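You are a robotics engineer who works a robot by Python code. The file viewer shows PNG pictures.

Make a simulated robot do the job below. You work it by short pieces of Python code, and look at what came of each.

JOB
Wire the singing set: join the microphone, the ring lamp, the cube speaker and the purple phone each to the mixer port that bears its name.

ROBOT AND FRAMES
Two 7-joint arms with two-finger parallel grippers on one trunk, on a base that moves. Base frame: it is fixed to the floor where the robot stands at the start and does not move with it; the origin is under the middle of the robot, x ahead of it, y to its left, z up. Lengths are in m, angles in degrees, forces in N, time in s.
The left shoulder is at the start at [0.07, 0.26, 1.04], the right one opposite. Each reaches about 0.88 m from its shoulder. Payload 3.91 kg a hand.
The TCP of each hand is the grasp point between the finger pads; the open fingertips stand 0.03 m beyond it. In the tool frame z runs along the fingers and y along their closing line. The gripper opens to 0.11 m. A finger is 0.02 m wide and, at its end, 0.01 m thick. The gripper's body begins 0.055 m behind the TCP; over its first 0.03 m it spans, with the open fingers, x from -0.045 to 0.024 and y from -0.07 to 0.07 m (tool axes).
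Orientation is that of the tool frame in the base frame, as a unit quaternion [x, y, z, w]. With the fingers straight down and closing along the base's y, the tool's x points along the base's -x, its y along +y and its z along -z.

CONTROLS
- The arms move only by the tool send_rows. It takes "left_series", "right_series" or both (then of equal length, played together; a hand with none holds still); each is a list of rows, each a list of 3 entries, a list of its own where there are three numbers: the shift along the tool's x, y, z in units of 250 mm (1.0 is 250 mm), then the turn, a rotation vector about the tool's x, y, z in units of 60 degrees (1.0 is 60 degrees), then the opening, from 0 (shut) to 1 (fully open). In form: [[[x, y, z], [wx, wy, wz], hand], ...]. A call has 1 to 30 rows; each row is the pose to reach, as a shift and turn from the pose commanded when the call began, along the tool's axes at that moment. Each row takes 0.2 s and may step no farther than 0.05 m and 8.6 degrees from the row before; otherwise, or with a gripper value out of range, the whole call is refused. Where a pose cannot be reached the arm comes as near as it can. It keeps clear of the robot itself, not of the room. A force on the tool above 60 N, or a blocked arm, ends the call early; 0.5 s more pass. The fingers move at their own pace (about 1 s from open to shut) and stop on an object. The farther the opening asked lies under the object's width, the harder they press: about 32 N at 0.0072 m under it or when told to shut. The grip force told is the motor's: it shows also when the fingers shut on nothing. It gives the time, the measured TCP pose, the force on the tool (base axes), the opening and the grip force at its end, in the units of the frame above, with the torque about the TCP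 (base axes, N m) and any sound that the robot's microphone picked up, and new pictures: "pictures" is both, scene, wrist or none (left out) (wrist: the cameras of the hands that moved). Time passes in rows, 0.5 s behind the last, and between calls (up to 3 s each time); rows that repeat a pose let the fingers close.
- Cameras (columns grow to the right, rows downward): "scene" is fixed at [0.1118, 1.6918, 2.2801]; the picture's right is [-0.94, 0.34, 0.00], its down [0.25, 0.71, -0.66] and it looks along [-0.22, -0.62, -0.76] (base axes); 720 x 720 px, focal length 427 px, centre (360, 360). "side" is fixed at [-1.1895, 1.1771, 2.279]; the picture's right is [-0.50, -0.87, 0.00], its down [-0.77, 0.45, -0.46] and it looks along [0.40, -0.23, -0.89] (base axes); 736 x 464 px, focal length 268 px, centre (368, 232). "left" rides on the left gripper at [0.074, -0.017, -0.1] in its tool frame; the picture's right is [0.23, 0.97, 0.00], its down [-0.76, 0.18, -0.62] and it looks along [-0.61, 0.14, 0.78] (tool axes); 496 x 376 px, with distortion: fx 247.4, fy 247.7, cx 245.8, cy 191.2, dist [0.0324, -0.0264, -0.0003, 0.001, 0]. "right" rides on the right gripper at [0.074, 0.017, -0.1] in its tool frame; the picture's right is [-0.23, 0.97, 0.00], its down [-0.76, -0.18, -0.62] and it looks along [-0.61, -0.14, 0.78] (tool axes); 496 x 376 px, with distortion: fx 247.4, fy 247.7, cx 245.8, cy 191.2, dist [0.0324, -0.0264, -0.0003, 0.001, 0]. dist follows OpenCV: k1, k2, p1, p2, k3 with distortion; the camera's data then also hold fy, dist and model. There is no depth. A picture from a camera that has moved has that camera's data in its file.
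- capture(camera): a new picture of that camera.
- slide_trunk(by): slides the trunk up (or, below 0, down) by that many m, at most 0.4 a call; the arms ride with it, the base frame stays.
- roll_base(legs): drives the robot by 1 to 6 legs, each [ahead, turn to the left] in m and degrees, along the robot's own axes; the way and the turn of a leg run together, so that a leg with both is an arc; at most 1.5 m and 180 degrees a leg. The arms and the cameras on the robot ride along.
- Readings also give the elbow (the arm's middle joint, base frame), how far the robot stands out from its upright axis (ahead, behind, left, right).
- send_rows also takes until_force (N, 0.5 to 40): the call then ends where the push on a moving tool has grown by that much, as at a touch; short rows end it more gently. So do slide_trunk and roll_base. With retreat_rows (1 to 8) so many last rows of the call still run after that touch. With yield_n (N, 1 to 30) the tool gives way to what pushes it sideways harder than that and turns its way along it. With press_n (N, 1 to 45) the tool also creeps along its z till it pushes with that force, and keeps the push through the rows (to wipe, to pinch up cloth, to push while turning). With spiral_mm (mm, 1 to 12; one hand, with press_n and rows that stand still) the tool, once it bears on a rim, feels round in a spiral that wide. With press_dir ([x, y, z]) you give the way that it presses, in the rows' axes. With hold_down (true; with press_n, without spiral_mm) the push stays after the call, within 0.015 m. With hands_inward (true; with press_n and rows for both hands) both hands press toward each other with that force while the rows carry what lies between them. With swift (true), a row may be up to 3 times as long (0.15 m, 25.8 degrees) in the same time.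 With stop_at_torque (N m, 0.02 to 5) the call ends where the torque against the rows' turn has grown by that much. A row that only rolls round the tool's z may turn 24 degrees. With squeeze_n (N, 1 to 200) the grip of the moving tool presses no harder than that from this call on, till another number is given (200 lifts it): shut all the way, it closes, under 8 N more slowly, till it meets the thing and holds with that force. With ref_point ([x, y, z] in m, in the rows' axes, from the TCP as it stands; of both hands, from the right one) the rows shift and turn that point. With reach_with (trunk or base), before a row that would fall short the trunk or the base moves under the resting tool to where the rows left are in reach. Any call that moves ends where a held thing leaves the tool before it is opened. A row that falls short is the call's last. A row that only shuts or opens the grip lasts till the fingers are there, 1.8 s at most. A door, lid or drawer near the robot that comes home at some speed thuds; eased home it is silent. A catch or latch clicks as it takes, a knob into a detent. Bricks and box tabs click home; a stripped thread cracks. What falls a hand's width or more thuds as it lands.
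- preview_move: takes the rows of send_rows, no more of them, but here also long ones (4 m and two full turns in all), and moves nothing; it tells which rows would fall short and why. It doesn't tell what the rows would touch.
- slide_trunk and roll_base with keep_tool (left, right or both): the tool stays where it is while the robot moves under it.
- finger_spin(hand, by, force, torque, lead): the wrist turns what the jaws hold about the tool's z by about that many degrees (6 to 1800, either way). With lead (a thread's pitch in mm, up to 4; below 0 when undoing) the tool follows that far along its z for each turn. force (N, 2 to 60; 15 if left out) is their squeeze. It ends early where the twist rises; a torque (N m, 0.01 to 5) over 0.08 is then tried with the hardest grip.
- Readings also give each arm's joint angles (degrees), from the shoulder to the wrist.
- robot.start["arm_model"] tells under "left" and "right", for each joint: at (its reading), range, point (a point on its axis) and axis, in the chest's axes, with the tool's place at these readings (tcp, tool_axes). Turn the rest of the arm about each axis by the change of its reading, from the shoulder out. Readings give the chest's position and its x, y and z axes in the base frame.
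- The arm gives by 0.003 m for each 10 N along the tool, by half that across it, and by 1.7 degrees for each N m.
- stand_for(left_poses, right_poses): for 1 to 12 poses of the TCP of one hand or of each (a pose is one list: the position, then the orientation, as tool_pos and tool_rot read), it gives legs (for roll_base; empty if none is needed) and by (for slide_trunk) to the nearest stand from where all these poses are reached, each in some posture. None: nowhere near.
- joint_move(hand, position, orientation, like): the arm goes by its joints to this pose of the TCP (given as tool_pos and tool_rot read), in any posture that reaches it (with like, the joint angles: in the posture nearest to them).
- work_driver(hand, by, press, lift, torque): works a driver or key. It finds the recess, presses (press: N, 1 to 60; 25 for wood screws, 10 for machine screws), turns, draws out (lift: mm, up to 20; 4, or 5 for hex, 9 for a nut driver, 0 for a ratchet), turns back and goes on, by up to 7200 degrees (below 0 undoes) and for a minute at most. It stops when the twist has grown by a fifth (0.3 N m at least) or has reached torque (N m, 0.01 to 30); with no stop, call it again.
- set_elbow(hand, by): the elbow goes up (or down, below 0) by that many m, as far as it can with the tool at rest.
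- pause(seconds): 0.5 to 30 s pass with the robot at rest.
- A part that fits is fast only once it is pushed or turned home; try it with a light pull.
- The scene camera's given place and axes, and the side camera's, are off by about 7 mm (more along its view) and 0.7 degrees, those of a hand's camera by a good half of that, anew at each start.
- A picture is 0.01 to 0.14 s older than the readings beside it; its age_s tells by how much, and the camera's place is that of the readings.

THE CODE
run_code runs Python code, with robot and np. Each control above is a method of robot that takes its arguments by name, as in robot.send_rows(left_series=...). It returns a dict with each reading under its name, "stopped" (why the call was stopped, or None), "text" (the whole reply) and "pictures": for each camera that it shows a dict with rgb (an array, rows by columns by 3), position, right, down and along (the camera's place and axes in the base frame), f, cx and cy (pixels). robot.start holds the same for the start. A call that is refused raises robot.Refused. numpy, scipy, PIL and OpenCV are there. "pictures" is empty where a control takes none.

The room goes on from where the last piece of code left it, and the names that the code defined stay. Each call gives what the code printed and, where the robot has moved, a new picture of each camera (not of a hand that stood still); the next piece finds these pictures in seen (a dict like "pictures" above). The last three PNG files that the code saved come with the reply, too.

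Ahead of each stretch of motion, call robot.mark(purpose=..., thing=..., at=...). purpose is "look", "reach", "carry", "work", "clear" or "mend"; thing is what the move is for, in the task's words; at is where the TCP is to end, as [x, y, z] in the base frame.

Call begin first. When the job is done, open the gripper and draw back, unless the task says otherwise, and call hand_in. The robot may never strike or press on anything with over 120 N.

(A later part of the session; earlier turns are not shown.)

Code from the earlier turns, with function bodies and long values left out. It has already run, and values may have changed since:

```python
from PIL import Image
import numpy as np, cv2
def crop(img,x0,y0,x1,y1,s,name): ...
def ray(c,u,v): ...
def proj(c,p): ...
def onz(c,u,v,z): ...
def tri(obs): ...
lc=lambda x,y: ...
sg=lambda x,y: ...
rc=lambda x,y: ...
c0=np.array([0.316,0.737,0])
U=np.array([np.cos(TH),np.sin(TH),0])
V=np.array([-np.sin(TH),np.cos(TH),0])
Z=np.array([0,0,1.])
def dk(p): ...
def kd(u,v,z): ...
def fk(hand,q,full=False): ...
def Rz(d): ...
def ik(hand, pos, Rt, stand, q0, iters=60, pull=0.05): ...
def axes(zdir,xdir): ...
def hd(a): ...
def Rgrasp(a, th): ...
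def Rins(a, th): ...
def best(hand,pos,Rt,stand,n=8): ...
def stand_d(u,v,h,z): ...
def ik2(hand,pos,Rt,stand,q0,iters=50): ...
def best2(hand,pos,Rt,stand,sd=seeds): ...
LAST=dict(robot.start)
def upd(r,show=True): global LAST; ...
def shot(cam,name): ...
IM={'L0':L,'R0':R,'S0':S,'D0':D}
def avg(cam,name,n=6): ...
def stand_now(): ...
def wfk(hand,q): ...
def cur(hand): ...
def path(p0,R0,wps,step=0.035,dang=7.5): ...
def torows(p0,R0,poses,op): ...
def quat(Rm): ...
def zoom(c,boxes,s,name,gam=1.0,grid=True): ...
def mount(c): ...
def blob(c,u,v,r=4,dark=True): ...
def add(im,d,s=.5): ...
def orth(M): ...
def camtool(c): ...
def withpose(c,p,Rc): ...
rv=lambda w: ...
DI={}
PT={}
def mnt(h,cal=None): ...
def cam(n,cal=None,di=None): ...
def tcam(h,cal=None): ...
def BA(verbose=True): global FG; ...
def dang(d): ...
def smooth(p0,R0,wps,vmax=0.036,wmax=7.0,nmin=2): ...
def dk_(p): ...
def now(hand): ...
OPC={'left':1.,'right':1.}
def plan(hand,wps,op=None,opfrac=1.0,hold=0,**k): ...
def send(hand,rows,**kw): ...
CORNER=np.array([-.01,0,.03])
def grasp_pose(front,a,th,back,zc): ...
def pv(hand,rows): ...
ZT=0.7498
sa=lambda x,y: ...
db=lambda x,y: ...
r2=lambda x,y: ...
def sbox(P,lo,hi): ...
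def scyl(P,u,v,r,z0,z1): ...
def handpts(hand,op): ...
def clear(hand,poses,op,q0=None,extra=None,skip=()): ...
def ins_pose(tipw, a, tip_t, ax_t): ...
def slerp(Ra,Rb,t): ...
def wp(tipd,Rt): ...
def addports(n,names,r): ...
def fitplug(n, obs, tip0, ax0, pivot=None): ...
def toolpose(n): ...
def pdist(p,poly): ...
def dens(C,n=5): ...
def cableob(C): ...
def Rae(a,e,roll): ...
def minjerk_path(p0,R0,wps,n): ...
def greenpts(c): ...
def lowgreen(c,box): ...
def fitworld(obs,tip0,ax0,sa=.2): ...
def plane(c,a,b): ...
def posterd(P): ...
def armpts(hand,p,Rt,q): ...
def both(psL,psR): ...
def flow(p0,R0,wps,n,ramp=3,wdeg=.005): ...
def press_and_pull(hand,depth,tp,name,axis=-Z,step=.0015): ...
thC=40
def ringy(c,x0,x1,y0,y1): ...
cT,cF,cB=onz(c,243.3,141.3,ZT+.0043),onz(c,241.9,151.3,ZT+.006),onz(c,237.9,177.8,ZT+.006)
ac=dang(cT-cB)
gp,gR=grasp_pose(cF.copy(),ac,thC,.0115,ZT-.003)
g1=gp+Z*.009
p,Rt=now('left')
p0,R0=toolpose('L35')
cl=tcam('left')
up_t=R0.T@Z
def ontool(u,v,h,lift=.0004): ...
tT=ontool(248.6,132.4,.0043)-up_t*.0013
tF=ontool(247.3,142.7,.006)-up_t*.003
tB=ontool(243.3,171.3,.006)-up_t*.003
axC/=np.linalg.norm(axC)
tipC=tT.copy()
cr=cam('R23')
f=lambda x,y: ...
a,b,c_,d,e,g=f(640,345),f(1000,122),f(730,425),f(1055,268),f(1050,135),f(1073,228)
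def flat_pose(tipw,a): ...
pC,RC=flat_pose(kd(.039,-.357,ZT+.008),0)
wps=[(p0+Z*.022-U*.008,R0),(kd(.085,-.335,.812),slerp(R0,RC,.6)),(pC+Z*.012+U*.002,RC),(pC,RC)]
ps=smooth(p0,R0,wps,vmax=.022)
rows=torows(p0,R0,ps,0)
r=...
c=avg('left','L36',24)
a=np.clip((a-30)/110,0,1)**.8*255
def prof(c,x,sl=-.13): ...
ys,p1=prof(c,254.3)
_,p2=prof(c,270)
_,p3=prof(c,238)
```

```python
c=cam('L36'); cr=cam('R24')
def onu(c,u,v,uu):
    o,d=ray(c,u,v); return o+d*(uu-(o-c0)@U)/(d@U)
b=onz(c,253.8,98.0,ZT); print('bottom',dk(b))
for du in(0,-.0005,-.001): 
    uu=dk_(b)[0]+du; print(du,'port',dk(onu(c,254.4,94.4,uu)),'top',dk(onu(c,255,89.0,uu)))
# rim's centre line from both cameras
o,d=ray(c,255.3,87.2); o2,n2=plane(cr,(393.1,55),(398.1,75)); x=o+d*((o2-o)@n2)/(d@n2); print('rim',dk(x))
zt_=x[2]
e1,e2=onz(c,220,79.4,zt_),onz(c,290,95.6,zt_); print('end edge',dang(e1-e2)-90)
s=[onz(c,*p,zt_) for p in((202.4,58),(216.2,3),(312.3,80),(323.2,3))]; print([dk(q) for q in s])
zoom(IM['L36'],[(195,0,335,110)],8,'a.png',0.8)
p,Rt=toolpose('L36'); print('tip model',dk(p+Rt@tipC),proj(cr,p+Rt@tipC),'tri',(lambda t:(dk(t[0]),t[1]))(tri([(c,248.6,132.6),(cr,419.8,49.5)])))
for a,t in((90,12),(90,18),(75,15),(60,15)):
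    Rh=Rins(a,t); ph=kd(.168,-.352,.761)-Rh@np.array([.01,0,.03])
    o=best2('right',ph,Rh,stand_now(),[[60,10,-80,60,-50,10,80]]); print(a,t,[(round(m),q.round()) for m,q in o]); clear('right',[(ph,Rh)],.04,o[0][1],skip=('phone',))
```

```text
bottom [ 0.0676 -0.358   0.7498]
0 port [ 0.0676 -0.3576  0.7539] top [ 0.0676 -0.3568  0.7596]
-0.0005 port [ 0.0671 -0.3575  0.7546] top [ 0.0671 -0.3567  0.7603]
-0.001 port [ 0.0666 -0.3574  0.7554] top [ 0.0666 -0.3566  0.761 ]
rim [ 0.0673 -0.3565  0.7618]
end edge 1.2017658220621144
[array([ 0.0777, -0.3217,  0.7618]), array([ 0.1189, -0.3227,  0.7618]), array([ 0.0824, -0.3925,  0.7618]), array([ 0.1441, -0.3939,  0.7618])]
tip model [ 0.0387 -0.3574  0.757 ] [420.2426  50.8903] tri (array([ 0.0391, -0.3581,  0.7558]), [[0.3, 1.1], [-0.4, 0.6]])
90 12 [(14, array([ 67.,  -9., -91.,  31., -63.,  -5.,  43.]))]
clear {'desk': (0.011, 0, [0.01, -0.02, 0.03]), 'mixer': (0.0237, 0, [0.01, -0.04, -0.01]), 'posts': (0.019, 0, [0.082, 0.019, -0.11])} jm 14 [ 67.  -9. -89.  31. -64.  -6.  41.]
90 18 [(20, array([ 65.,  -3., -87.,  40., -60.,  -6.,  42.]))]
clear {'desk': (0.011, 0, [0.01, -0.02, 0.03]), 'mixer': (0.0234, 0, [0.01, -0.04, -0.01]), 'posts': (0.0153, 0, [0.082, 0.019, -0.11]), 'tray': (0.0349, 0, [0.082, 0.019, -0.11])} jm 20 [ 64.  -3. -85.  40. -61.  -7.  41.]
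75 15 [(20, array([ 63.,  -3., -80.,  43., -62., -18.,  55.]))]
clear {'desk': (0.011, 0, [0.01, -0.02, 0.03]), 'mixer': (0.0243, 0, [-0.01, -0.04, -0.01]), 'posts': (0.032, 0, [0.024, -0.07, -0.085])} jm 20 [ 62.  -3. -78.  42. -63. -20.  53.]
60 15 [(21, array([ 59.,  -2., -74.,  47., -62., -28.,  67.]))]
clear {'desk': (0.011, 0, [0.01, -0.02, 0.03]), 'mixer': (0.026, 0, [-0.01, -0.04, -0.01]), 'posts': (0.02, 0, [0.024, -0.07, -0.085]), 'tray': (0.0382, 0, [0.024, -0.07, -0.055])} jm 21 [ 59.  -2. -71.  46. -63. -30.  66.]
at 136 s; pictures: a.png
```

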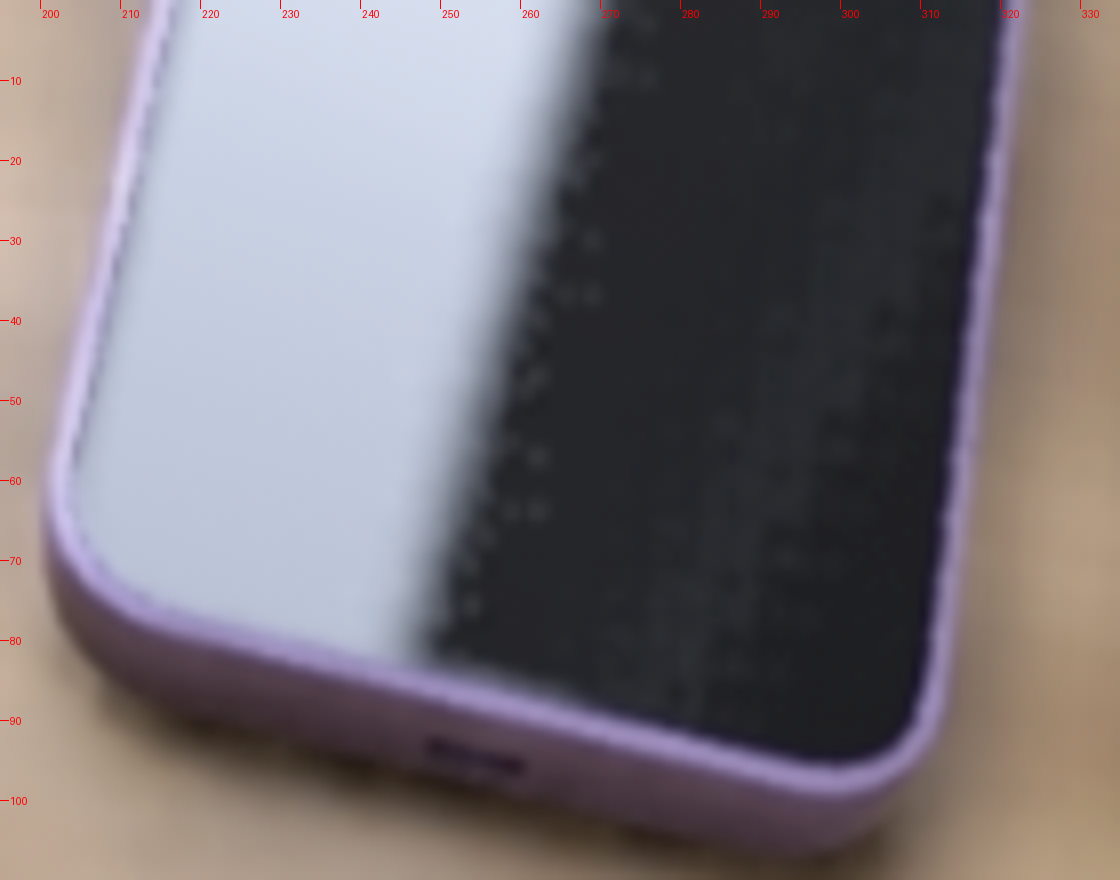

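```python
s=[onz(c,*p,.761) for p in((202.7,56),(214.7,3),(312.0,80),(321.8,3))]; print(dang(s[1]-s[0]),dang(s[3]-s[2]),[dk(q) for q in s])
aP=np.mean([dang(s[1]-s[0]),dang(s[3]-s[2]),dang(e1-e2)-90]); print(aP)
PORT=kd(.0669,-.3575,.7549)
Rh=Rins(75,15); ph=kd(.168,-.353,.761)-Rh@np.array([.01,0,.03])
pr,Rr=now('right')
psR=smooth(pr,Rr,[(kd(.15,-.42,.935),slerp(Rr,Rh,.8)),(ph+Z*.06-V*.004,Rh),(ph+Z*.006,Rh)],vmax=.03)
clear('right',psR,.045,LAST['right_joint angles'])
pl,Rl=toolpose('L36'); pC,RC=flat_pose(PORT-hd(aP)*.007,aP)
psL=smooth(pl,Rl,[(pC,RC)],vmax=.005); n=len(psR); psL=[(pl,Rl)]*(n-len(psL))+psL
both(psL,psR)
rR=torows(pr,Rr,psR,.045/.11); rL=torows(pl,Rl,psL,0)
t=robot.preview_move(left_series=rL,right_series=rR)['text']; print(t)
if 'every row' in t:
    robot.mark(purpose='reach',thing="the purple phone, to steady it",at=ph.tolist())
    r=upd(robot.send_rows(left_series=rL,right_series=rR)); OPC['right']=.045/.11
    c=avg('left','L37',12); zoom(c,[(215,95,295,185)],12,'a.png',0.6)
    c=avg('right','R25',12); Image.fromarray(c['rgb'][:260]).resize((1488,780),Image.LANCZOS).save('b.png')
    p,Rt=toolpose('L37'); print(dk(p+Rt@tipC),dk(c0+Rt@axC),proj(cam('L37'),PORT),proj(cam('R25'),PORT),proj(cam('R25'),p+Rt@tipC))
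```

```text
-0.23277679839081106 -0.4881354897605882 [array([ 0.0797, -0.3215,  0.761 ]), array([ 0.1194, -0.3217,  0.761 ]), array([ 0.083 , -0.3926,  0.761 ]), array([ 0.1448, -0.3932,  0.761 ])]
0.16028451130357171
clear {'desk': (0.017, 11, [0.01, -0.022, 0.03]), 'mixer': (0.0255, 11, [-0.01, -0.042, -0.01]), 'posts': (0.0329, 11, [0.024, -0.07, -0.085]), 'phone': (0.006, 11, [0.01, -0.022, 0.03])} jm 19 [ 64.  -2. -83.  45. -62. -16.  58.]
gap, lead span [(0.214, 0.318), (0.188, 0.294), (0.164, 0.274), (0.144, 0.256), (0.127, 0.24), (0.111, 0.227), (0.097, 0.214), (0.087, 0.201), (0.081, 0.189), (0.077, 0.175), (0.074, 0.164), (0.072, 0.16)]
every row is in reach
t 139.0 stopped None
  left desk [ 0.0253 -0.3578  0.7779] F [0.1, 0.2, -1.2] op 0.0092 gf 32.2 q [58.9, 6.9, -123.6, 98.8, -11.8, -84.6, -48.2]
  right desk [ 0.1678 -0.3519  0.7983] F [-0.9, 0.4, 0.8] op 0.0454 gf 0.0 q [69.6, -1.7, -99.5, 49.5, -55.8, -5.0, 69.8]
[ 0.0598 -0.3576  0.7541] [1.     0.0003 0.0014] [250.0176 122.1981] [446.0599  21.8154] [463.0799  12.6661]
at 139 s; pictures: scene, right, left, side, a.png, b.png
```

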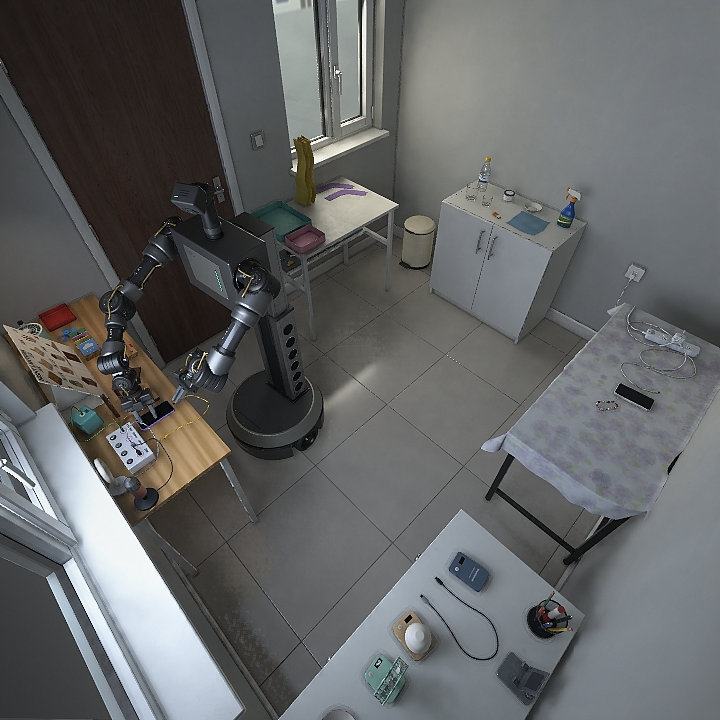

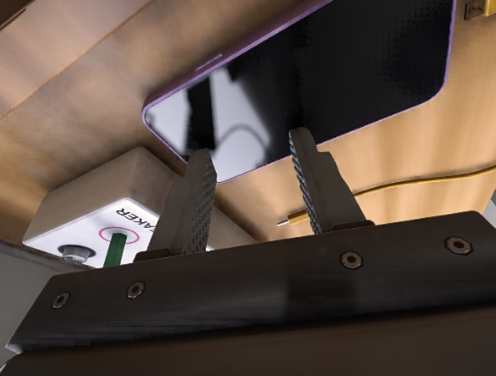

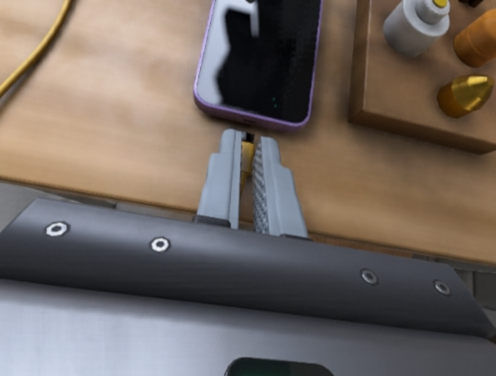

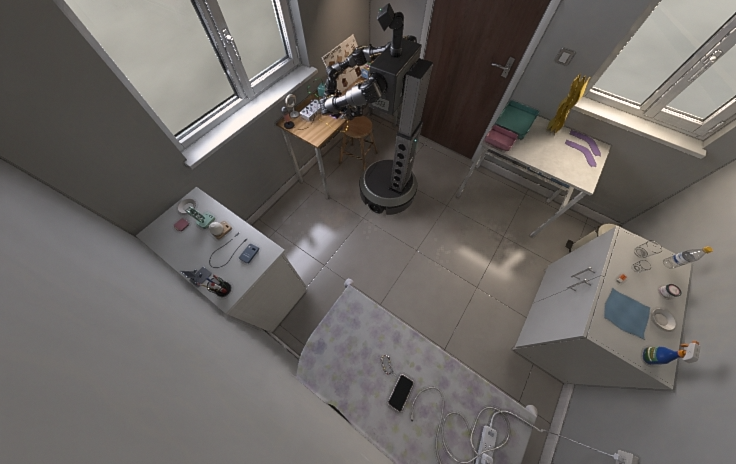

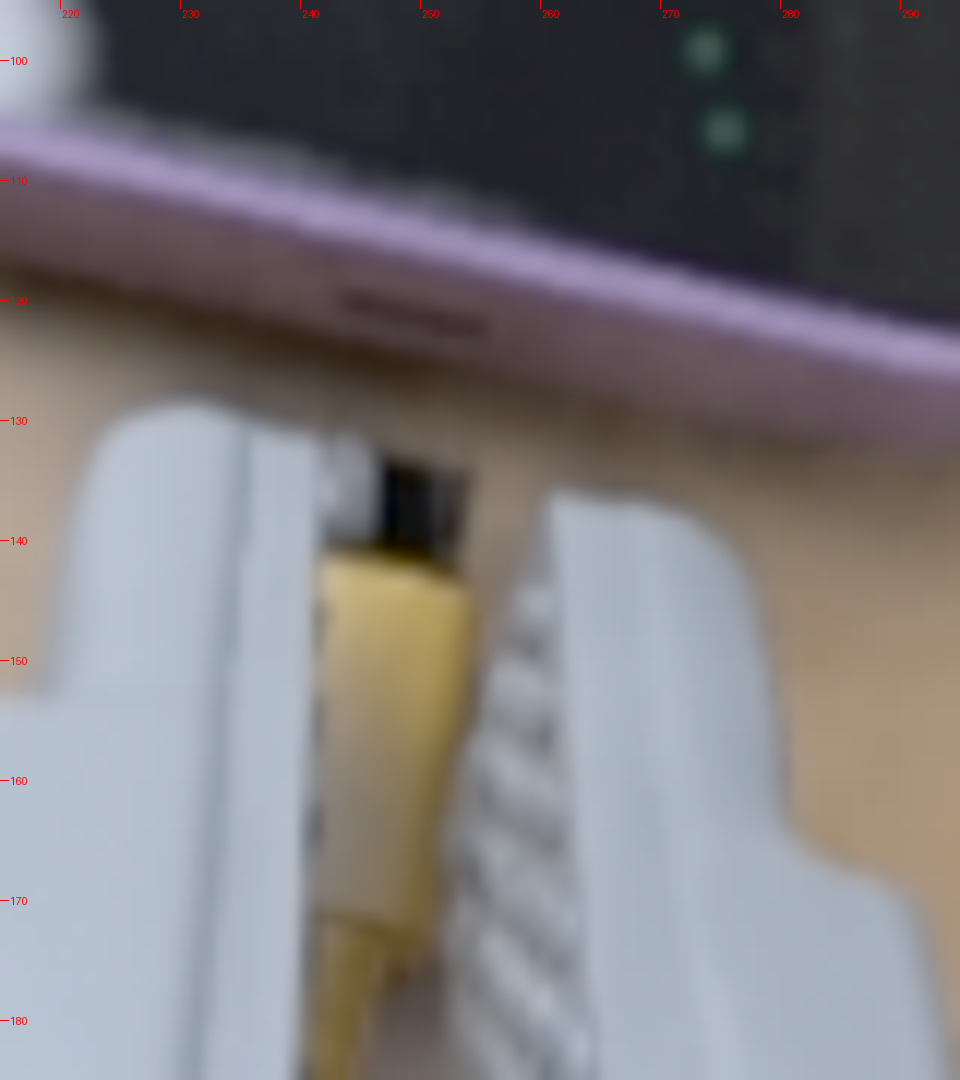

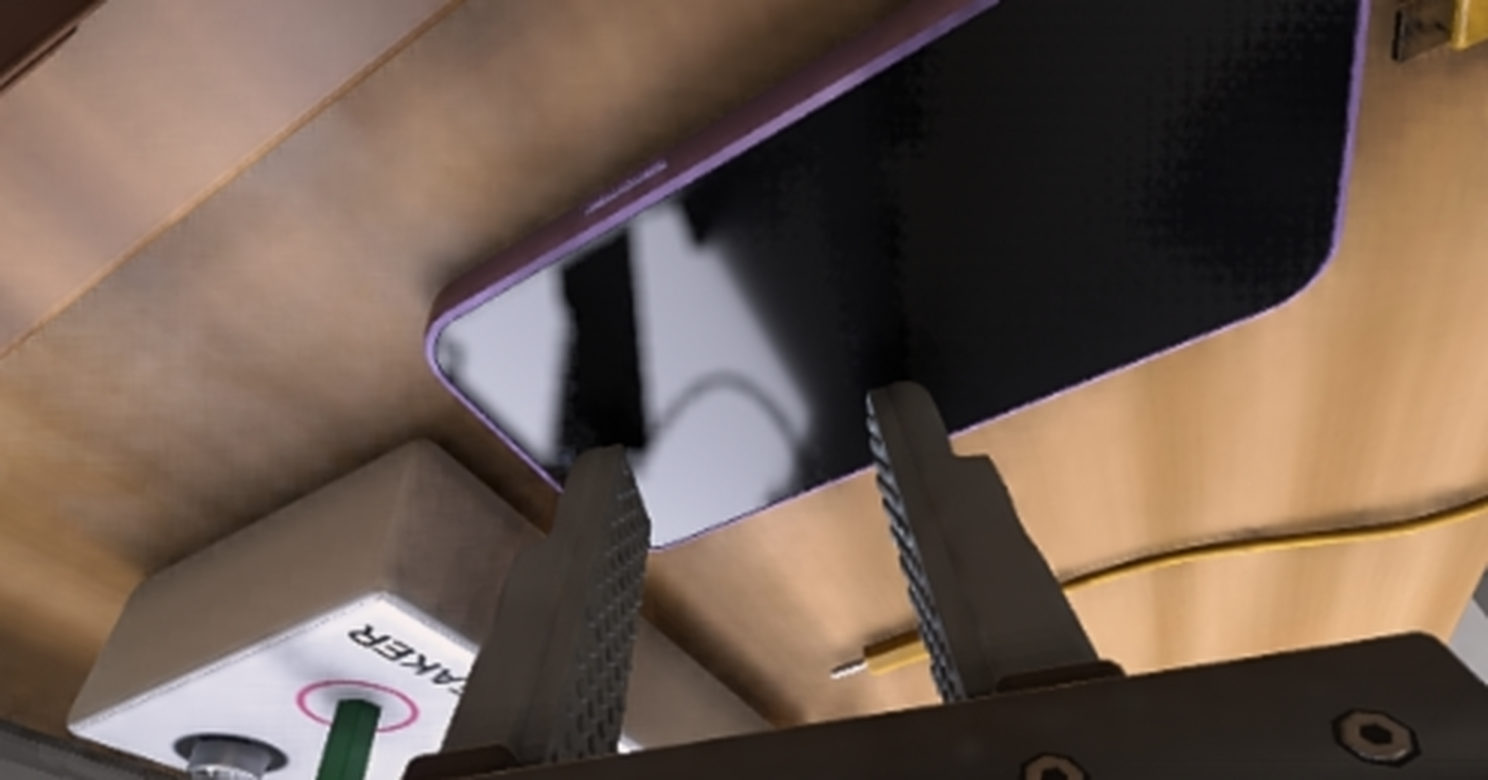

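```python
import inspect
print(dk(ph), dk(now('right')[0]), dk(now('left')[0]))
print(list(IM.keys())[-12:])
```

```text
[ 0.1685 -0.3512  0.7926] [ 0.1683 -0.3511  0.7985] [ 0.0246 -0.358   0.7784]
['L31', 'L32', 'L33', 'L34', 'S14', 'R23', 'L35', 'L36', 'R24', 'S15', 'L37', 'R25']
at 139 s; pictures: none, as the robot has not moved
```

```python
c=avg('left','L38'); Image.fromarray(c['rgb']).resize((992,752),Image.BICUBIC).save('a.png')
c2=avg('right','R26'); Image.fromarray(c2['rgb']).resize((992,752),Image.BICUBIC).save('b.png')
zoom(c,[(215,95,285,160)],14,'c.png',0.8)
print(proj(cam('L38'),PORT), LAST['right_wrist_force'], LAST['left_wrist_force'])
```

```text
[250.0176 122.1981] [-0.9, 0.4, 0.8] [0.1, 0.2, -1.2]
at 139 s; pictures: a.png, b.png, c.png
```

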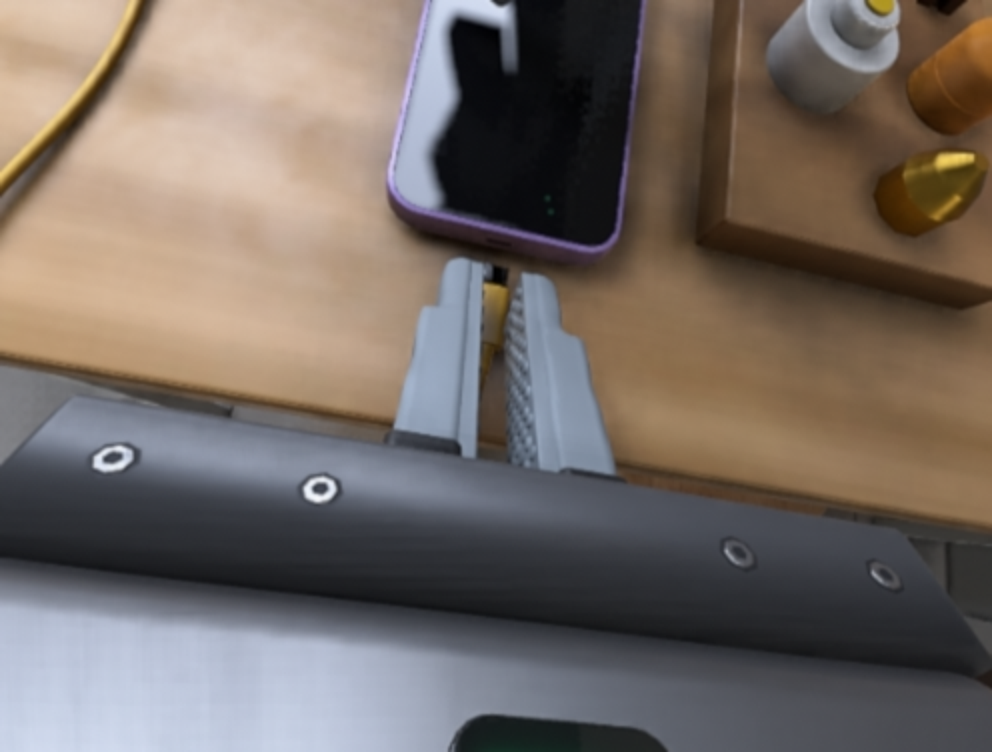

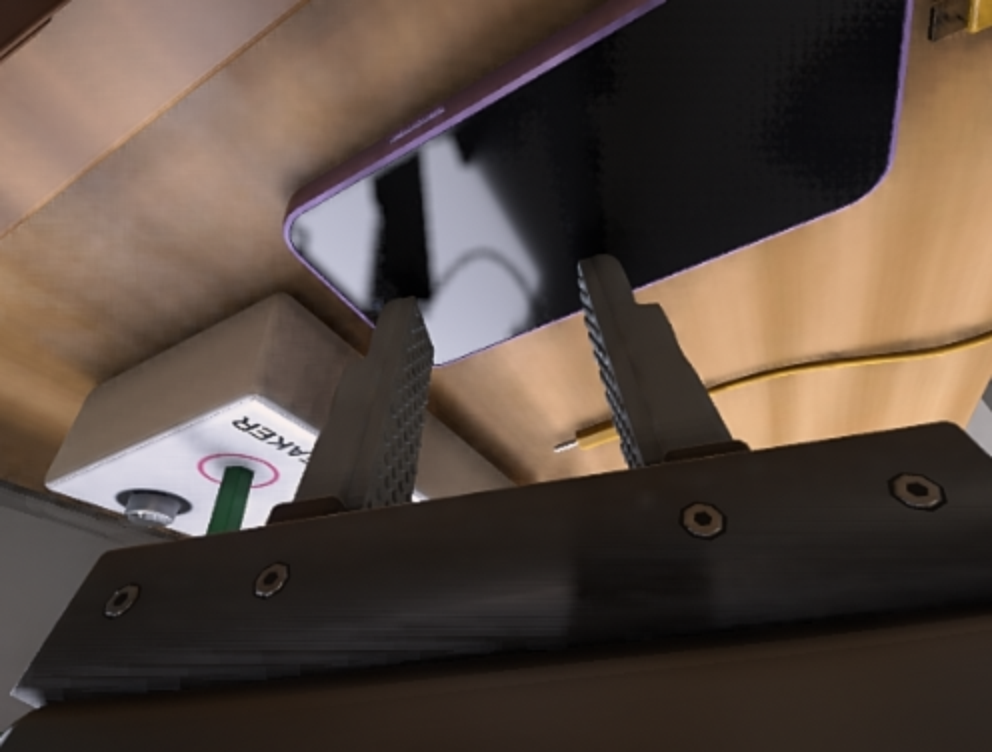

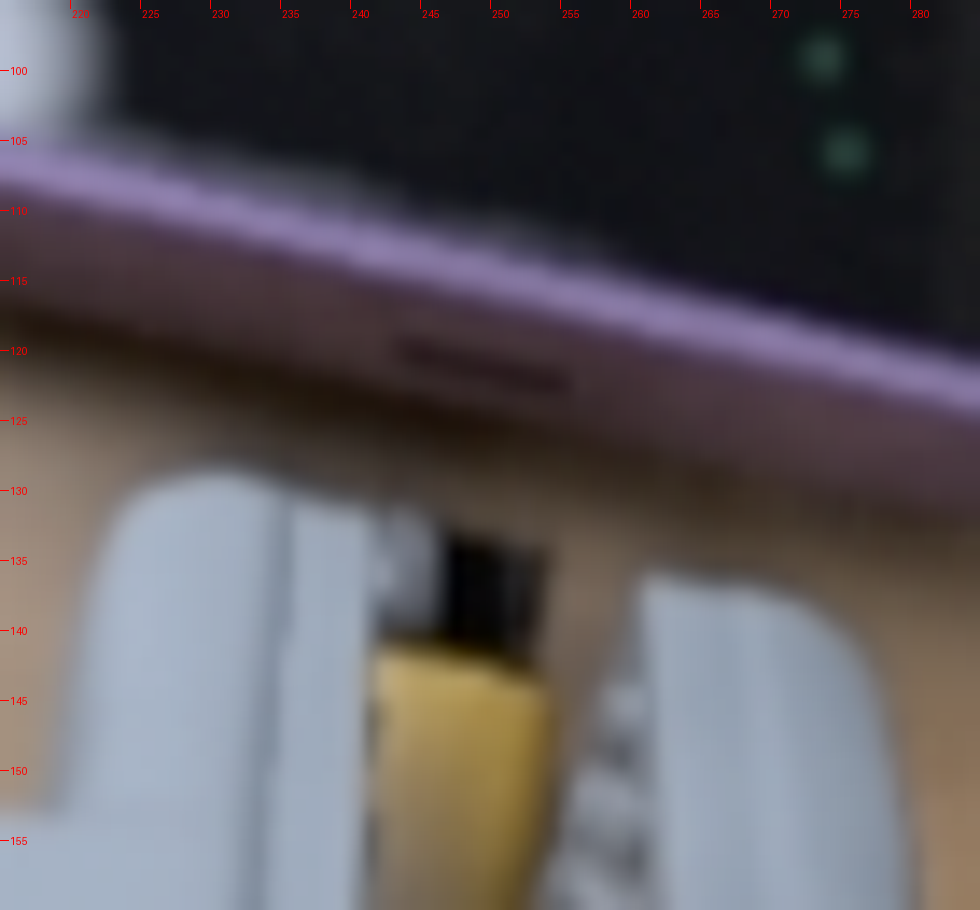

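```python
robot.mark(purpose="work",thing="purple phone (hold it down)",at=ph.tolist())
p0,R0=now('right')
rows=torows(p0,R0,[(p0-Z*z,R0) for z in (.002,.004,.0045,.0045,.0045,.0045)],OPC['right'])
r=send('right',rows,press_n=13,press_dir=(R0.T@(-Z)).tolist(),hold_down=True)
c=avg('left','L39'); zoom(c,[(215,95,285,160)],14,'c.png',0.8)
c2=avg('right','R27'); zoom(c2,[(420,0,496,60)],12,'b.png',0.8)
```

```text
t 140.6 stopped None | desk [ 0.1681 -0.3513  0.7938] F [1.7, -2.5, 11.0] T [-0.11, 0.07, 0.0] op 0.0453 gf 0.0 q [69.1, -2.4, -99.8, 47.4, -55.3, -4.4, 68.7]
   > right joints allow a turn about the tool's z of: [190.0, -270.0]
at 141 s; pictures: scene, right, side, c.png, b.png
```

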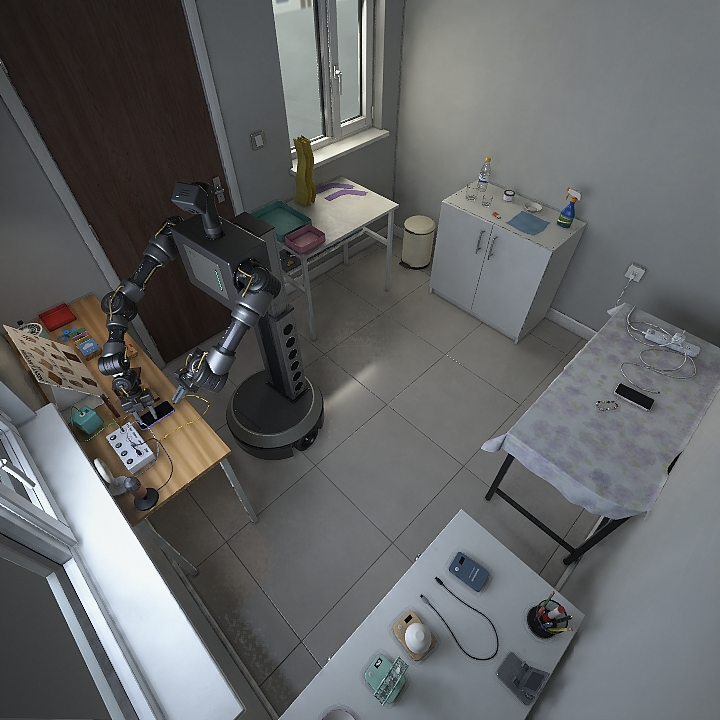

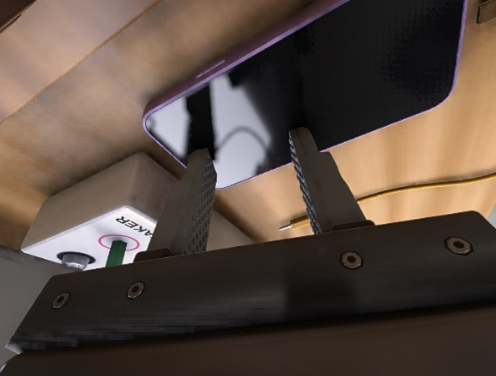

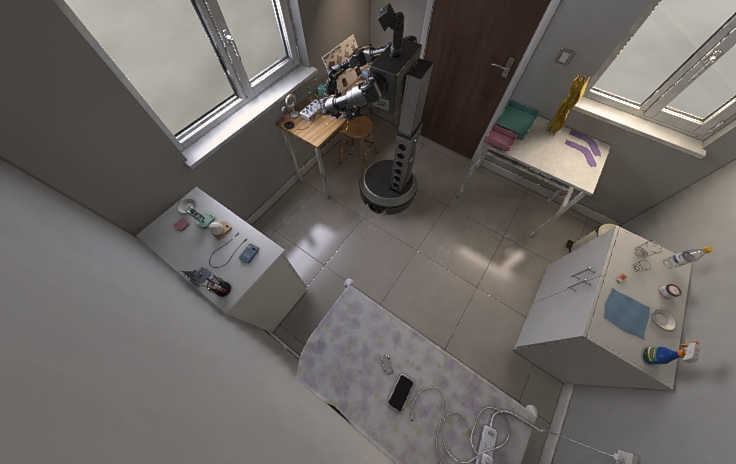

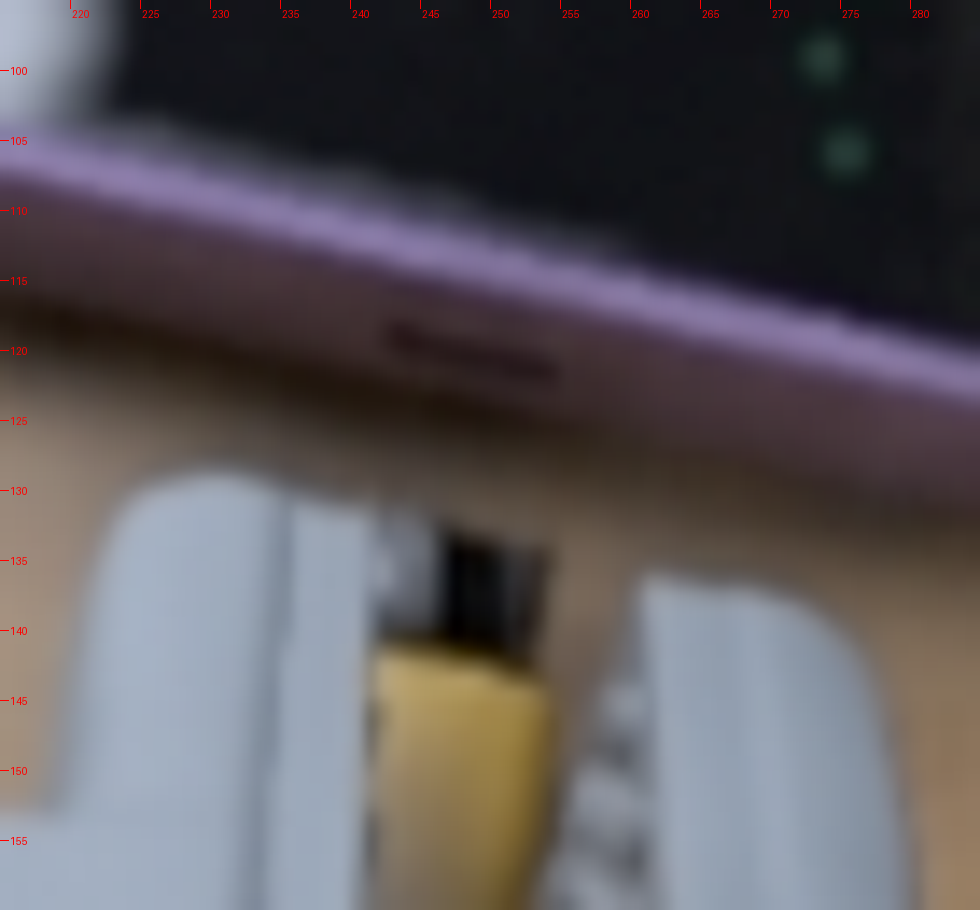

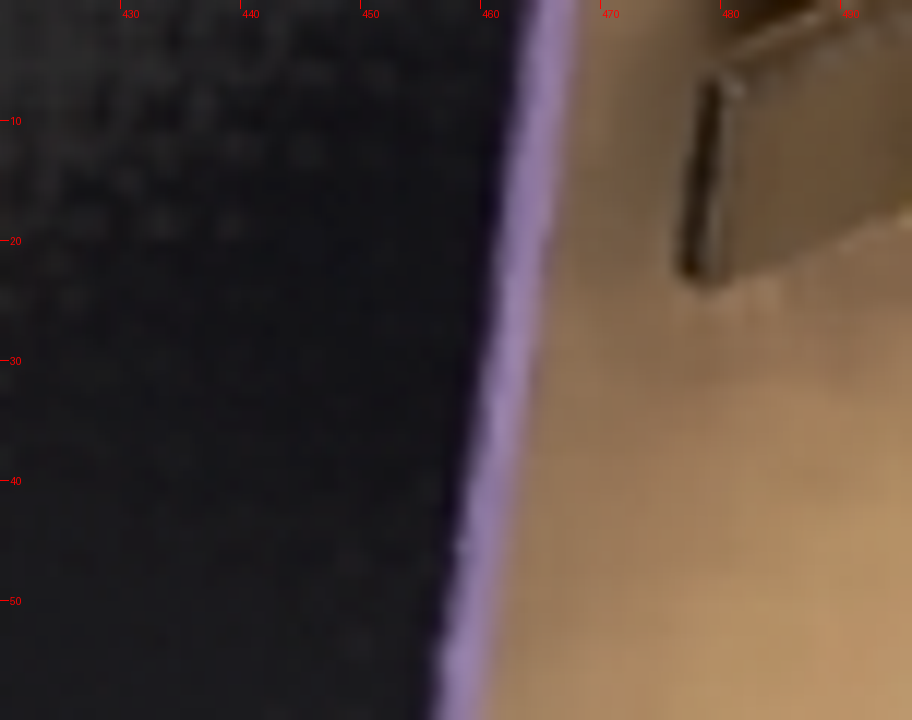

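```python
def onu(c,px,py,u):
    o,d=ray(c,px,py); t=(u-(o-c0)@U)/(d@U); return o+d*t
cL=cam('L39'); cR=cam('R27')
for u in (.066,.0669,.068): print(u,dk(onu(cL,248.6,120.2,u)),dk(onu(cL,249.5,121.2,u)))
pL,RL=toolpose('L39'); tp=pL+RL@tipC; print('tip',dk(tp),proj(cL,tp),proj(cR,tp), 'axis',np.round([RL@axC@U,RL@axC@V,(RL@axC)[2]],4))
# phone edge in both right pictures
for n,pts in (('R27',[(466,1),(463.3,25),(458.3,57)]),):
    for p in pts: print(n,[dk(onz(cam(n),*p,z)) for z in(.760,.761,.762)])
print(dk(cL['position']),dk(cR['position']))
print('tri tip',tri([(cL,248.3,132.5),(cR,480,15.5)]) if True else None)
zoom(IM['R26'],[(420,0,496,60)],12,'b.png',0.8)
zoom(IM['L38'],[(185,0,335,140)],6,'a.png',0.8);zoom(IM['L39'],[(185,0,335,140)],6,'c.png',0.8)
```

```text
0.066 [ 0.066  -0.3569  0.7571] [ 0.066  -0.3577  0.7562]
0.0669 [ 0.0669 -0.3571  0.7555] [ 0.0669 -0.3579  0.7545]
0.068 [ 0.068  -0.3573  0.7534] [ 0.068  -0.3581  0.7525]
tip [ 0.0588 -0.3583  0.7545] [248.1974 133.2719] [475.0305  14.9724] axis [1.     0.0011 0.004 ]
R27 [array([ 0.0665, -0.3697,  0.76  ]), array([ 0.0671, -0.3703,  0.761 ]), array([ 0.0677, -0.371 ,  0.762 ])]
R27 [array([ 0.0664, -0.3601,  0.76  ]), array([ 0.067 , -0.3608,  0.761 ]), array([ 0.0676, -0.3616,  0.762 ])]
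R27 [array([ 0.0665, -0.3455,  0.76  ]), array([ 0.0671, -0.3464,  0.761 ]), array([ 0.0677, -0.3473,  0.762 ])]
[-0.0087 -0.3419  0.8953] [ 0.1315 -0.4392  0.8686]
tri tip (array([0.5202, 0.4369, 0.7565]), [[0.3, 0.3], [-0.4, 0.7]])
at 141 s; pictures: b.png, a.png, c.png
```

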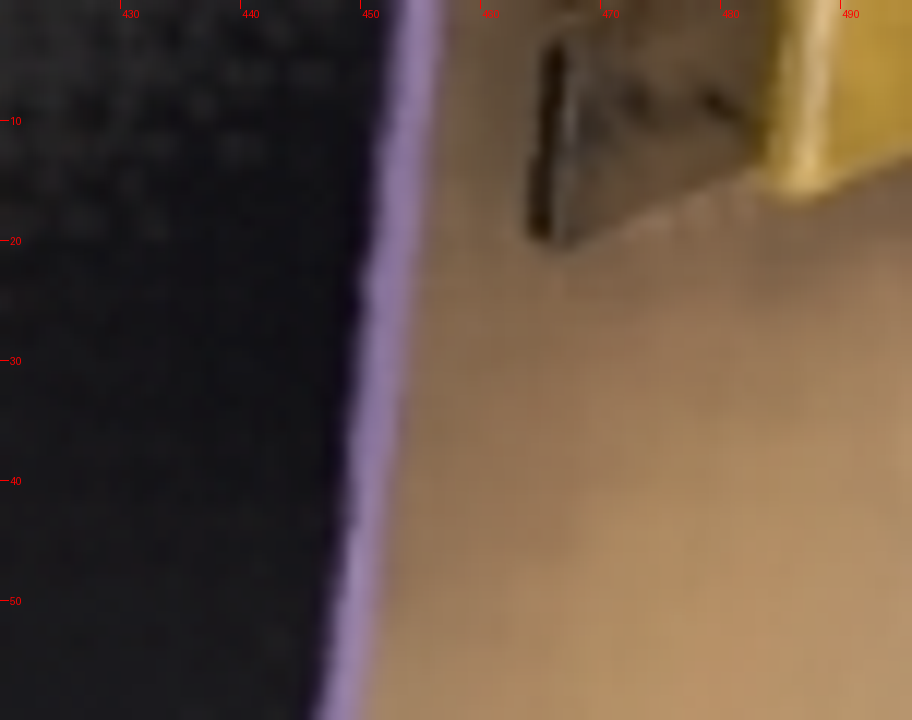

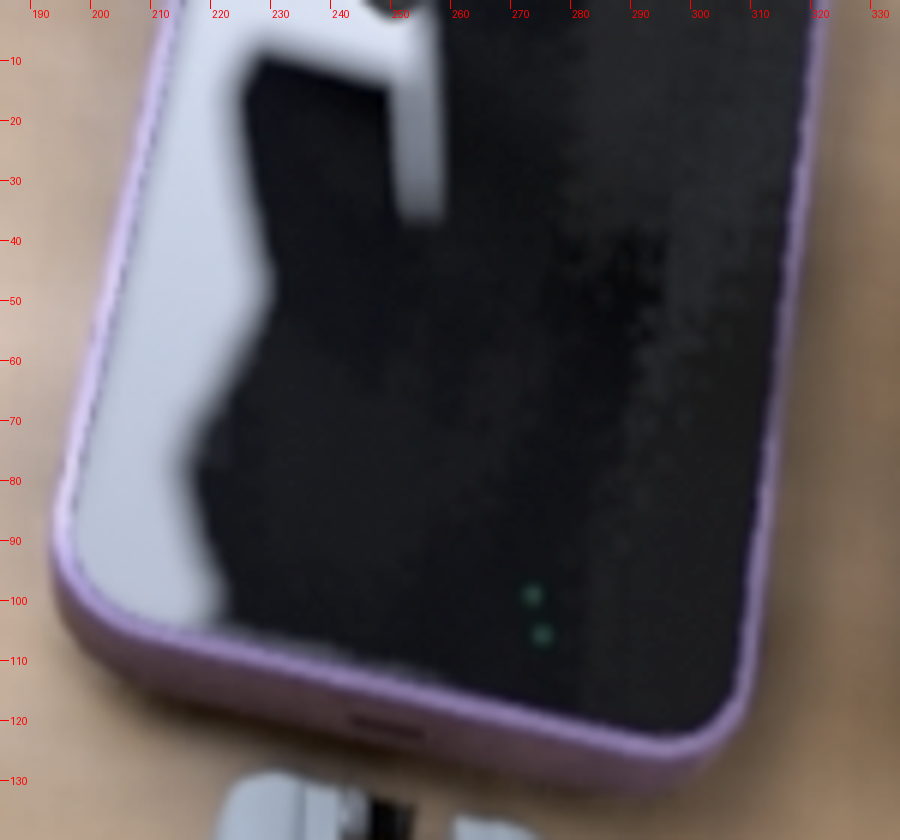

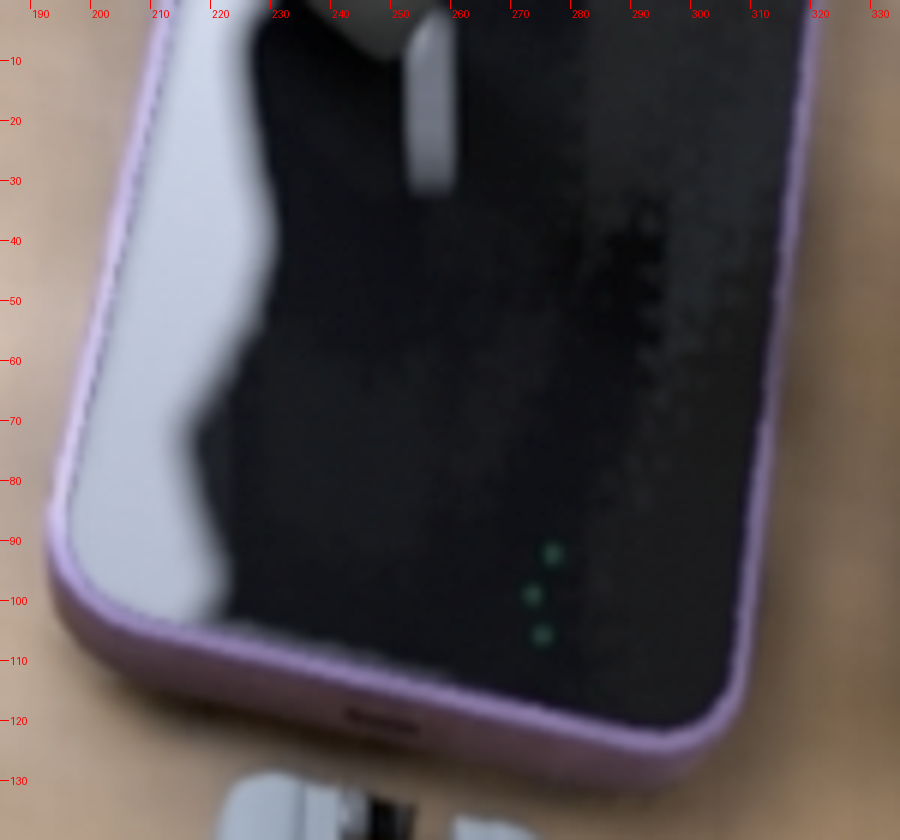

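```python
g=IM['L39']['rgb'].astype(float)
print('L39 col 249'); 
for y in range(109,136): print(y,g[y,248:251].mean(0).round())
g=IM['R27']['rgb'].astype(float)
print([ (x,g[19:22,x].mean(0).round().tolist()) for x in range(459,484)])
for py in (113.5,114.2,115.5):
    print(py,[dk(onz(cL,249,py,z)) for z in(.760,.761,.762)])
for px in (463.8,465.7):
    print(px,[dk(onz(cR,px,20,z)) for z in(.760,.761,.762)])
print(dk(np.array([0.5202, 0.4369, 0.7565])))
```

```text
L39 col 249
109 [19. 21. 27.]
110 [33. 32. 45.]
111 [56. 52. 75.]
112 [ 86.  76. 112.]
113 [106.  93. 136.]
114 [100.  85. 125.]
115 [73. 57. 86.]
116 [51. 35. 51.]
117 [46. 31. 38.]
118 [44. 31. 35.]
119 [35. 22. 25.]
120 [25. 14. 16.]
121 [27. 18. 19.]
122 [31. 21. 21.]
123 [26. 16. 14.]
124 [20. 12.  7.]
125 [22. 15.  9.]
126 [29. 22. 16.]
127 [38. 30. 23.]
128 [46. 37. 30.]
129 [57. 47. 38.]
130 [66. 55. 45.]
131 [72. 60. 51.]
132 [66. 56. 49.]
133 [39. 32. 27.]
134 [14. 10.  9.]
135 [7. 7. 7.]
[(459, [10.0, 8.0, 13.0]), (460, [16.0, 10.0, 22.0]), (461, [53.0, 42.0, 67.0]), (462, [94.0, 77.0, 115.0]), (463, [120.0, 98.0, 142.0]), (464, [124.0, 100.0, 136.0]), (465, [105.0, 80.0, 97.0]), (466, [99.0, 74.0, 68.0]), (467, [99.0, 75.0, 56.0]), (468, [97.0, 73.0, 51.0]), (469, [97.0, 73.0, 51.0]), (470, [95.0, 72.0, 50.0]), (471, [95.0, 71.0, 50.0]), (472, [95.0, 71.0, 49.0]), (473, [95.0, 71.0, 49.0]), (474, [98.0, 74.0, 52.0]), (475, [97.0, 76.0, 57.0]), (476, [63.0, 47.0, 33.0]), (477, [29.0, 18.0, 9.0]), (478, [45.0, 33.0, 24.0]), (479, [71.0, 56.0, 43.0]), (480, [67.0, 49.0, 32.0]), (481, [77.0, 57.0, 38.0]), (482, [81.0, 59.0, 38.0]), (483, [81.0, 59.0, 38.0])]
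113.5 [array([ 0.0688, -0.3562,  0.76  ]), array([ 0.0682, -0.3561,  0.761 ]), array([ 0.0676, -0.356 ,  0.762 ])]
114.2 [array([ 0.0683, -0.3563,  0.76  ]), array([ 0.0678, -0.3561,  0.761 ]), array([ 0.0672, -0.356 ,  0.762 ])]
115.5 [array([ 0.0675, -0.3564,  0.76  ]), array([ 0.0669, -0.3563,  0.761 ]), array([ 0.0664, -0.3562,  0.762 ])]
463.8 [array([ 0.0664, -0.3622,  0.76  ]), array([ 0.067 , -0.3629,  0.761 ]), array([ 0.0676, -0.3636,  0.762 ])]
465.7 [array([ 0.0657, -0.3618,  0.76  ]), array([ 0.0663, -0.3626,  0.761 ]), array([ 0.0669, -0.3633,  0.762 ])]
[ 0.0582 -0.3583  0.7565]
at 141 s; pictures: none, as the robot has not moved
```

```python
p0,R0=now('left')
off=V*.0011+Z*.0003
robot.mark(purpose="work",thing="yellow lead's USB-C plug into the purple phone",at=(p0+off+U*.0161).tolist())
rows=torows(p0,R0,[(p0+off*k+U*u,R0) for u,k in ((.003,.8),(.0055,1),(.007,1),(.008,1),(.009,1),(.010,1),(.011,1),(.012,1))],0)
r=send('left',rows,until_force=3.5)
print(r.get('right_wrist_force'))
c=avg('left','L40'); zoom(c,[(215,100,285,165)],14,'c.png',0.8)
c2=avg('right','R28'); zoom(c2,[(420,0,496,60)],12,'b.png',0.8)
p,Rt=now('left'); print('tip',dk(p+Rt@tipC))
```

```text
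t 142.6 stopped stopped in row 8 (left hand): the force on the tool changed by as much as was asked; the commanded pose now lies on the row's line, as far along as the tool got | desk [ 0.0315 -0.3566  0.7799] F [-0.4, -1.6, 3.1] T [-0.01, -0.06, -0.01] op 0.0092 gf 32.5 q [59.4, 7.1, -123.4, 97.8, -12.0, -83.1, -48.2]
   > left joints allow a turn about the tool's z of: [210.0, -360.0]
   > stopped in row 8 (left hand): the force on the tool changed by as much as was asked; the commanded pose now lies on the row's line, as far along as the tool got
[0.6, -0.4, 10.4]
tip [ 0.067  -0.3568  0.755 ]
at 143 s; pictures: scene, left, side, c.png, b.png
```

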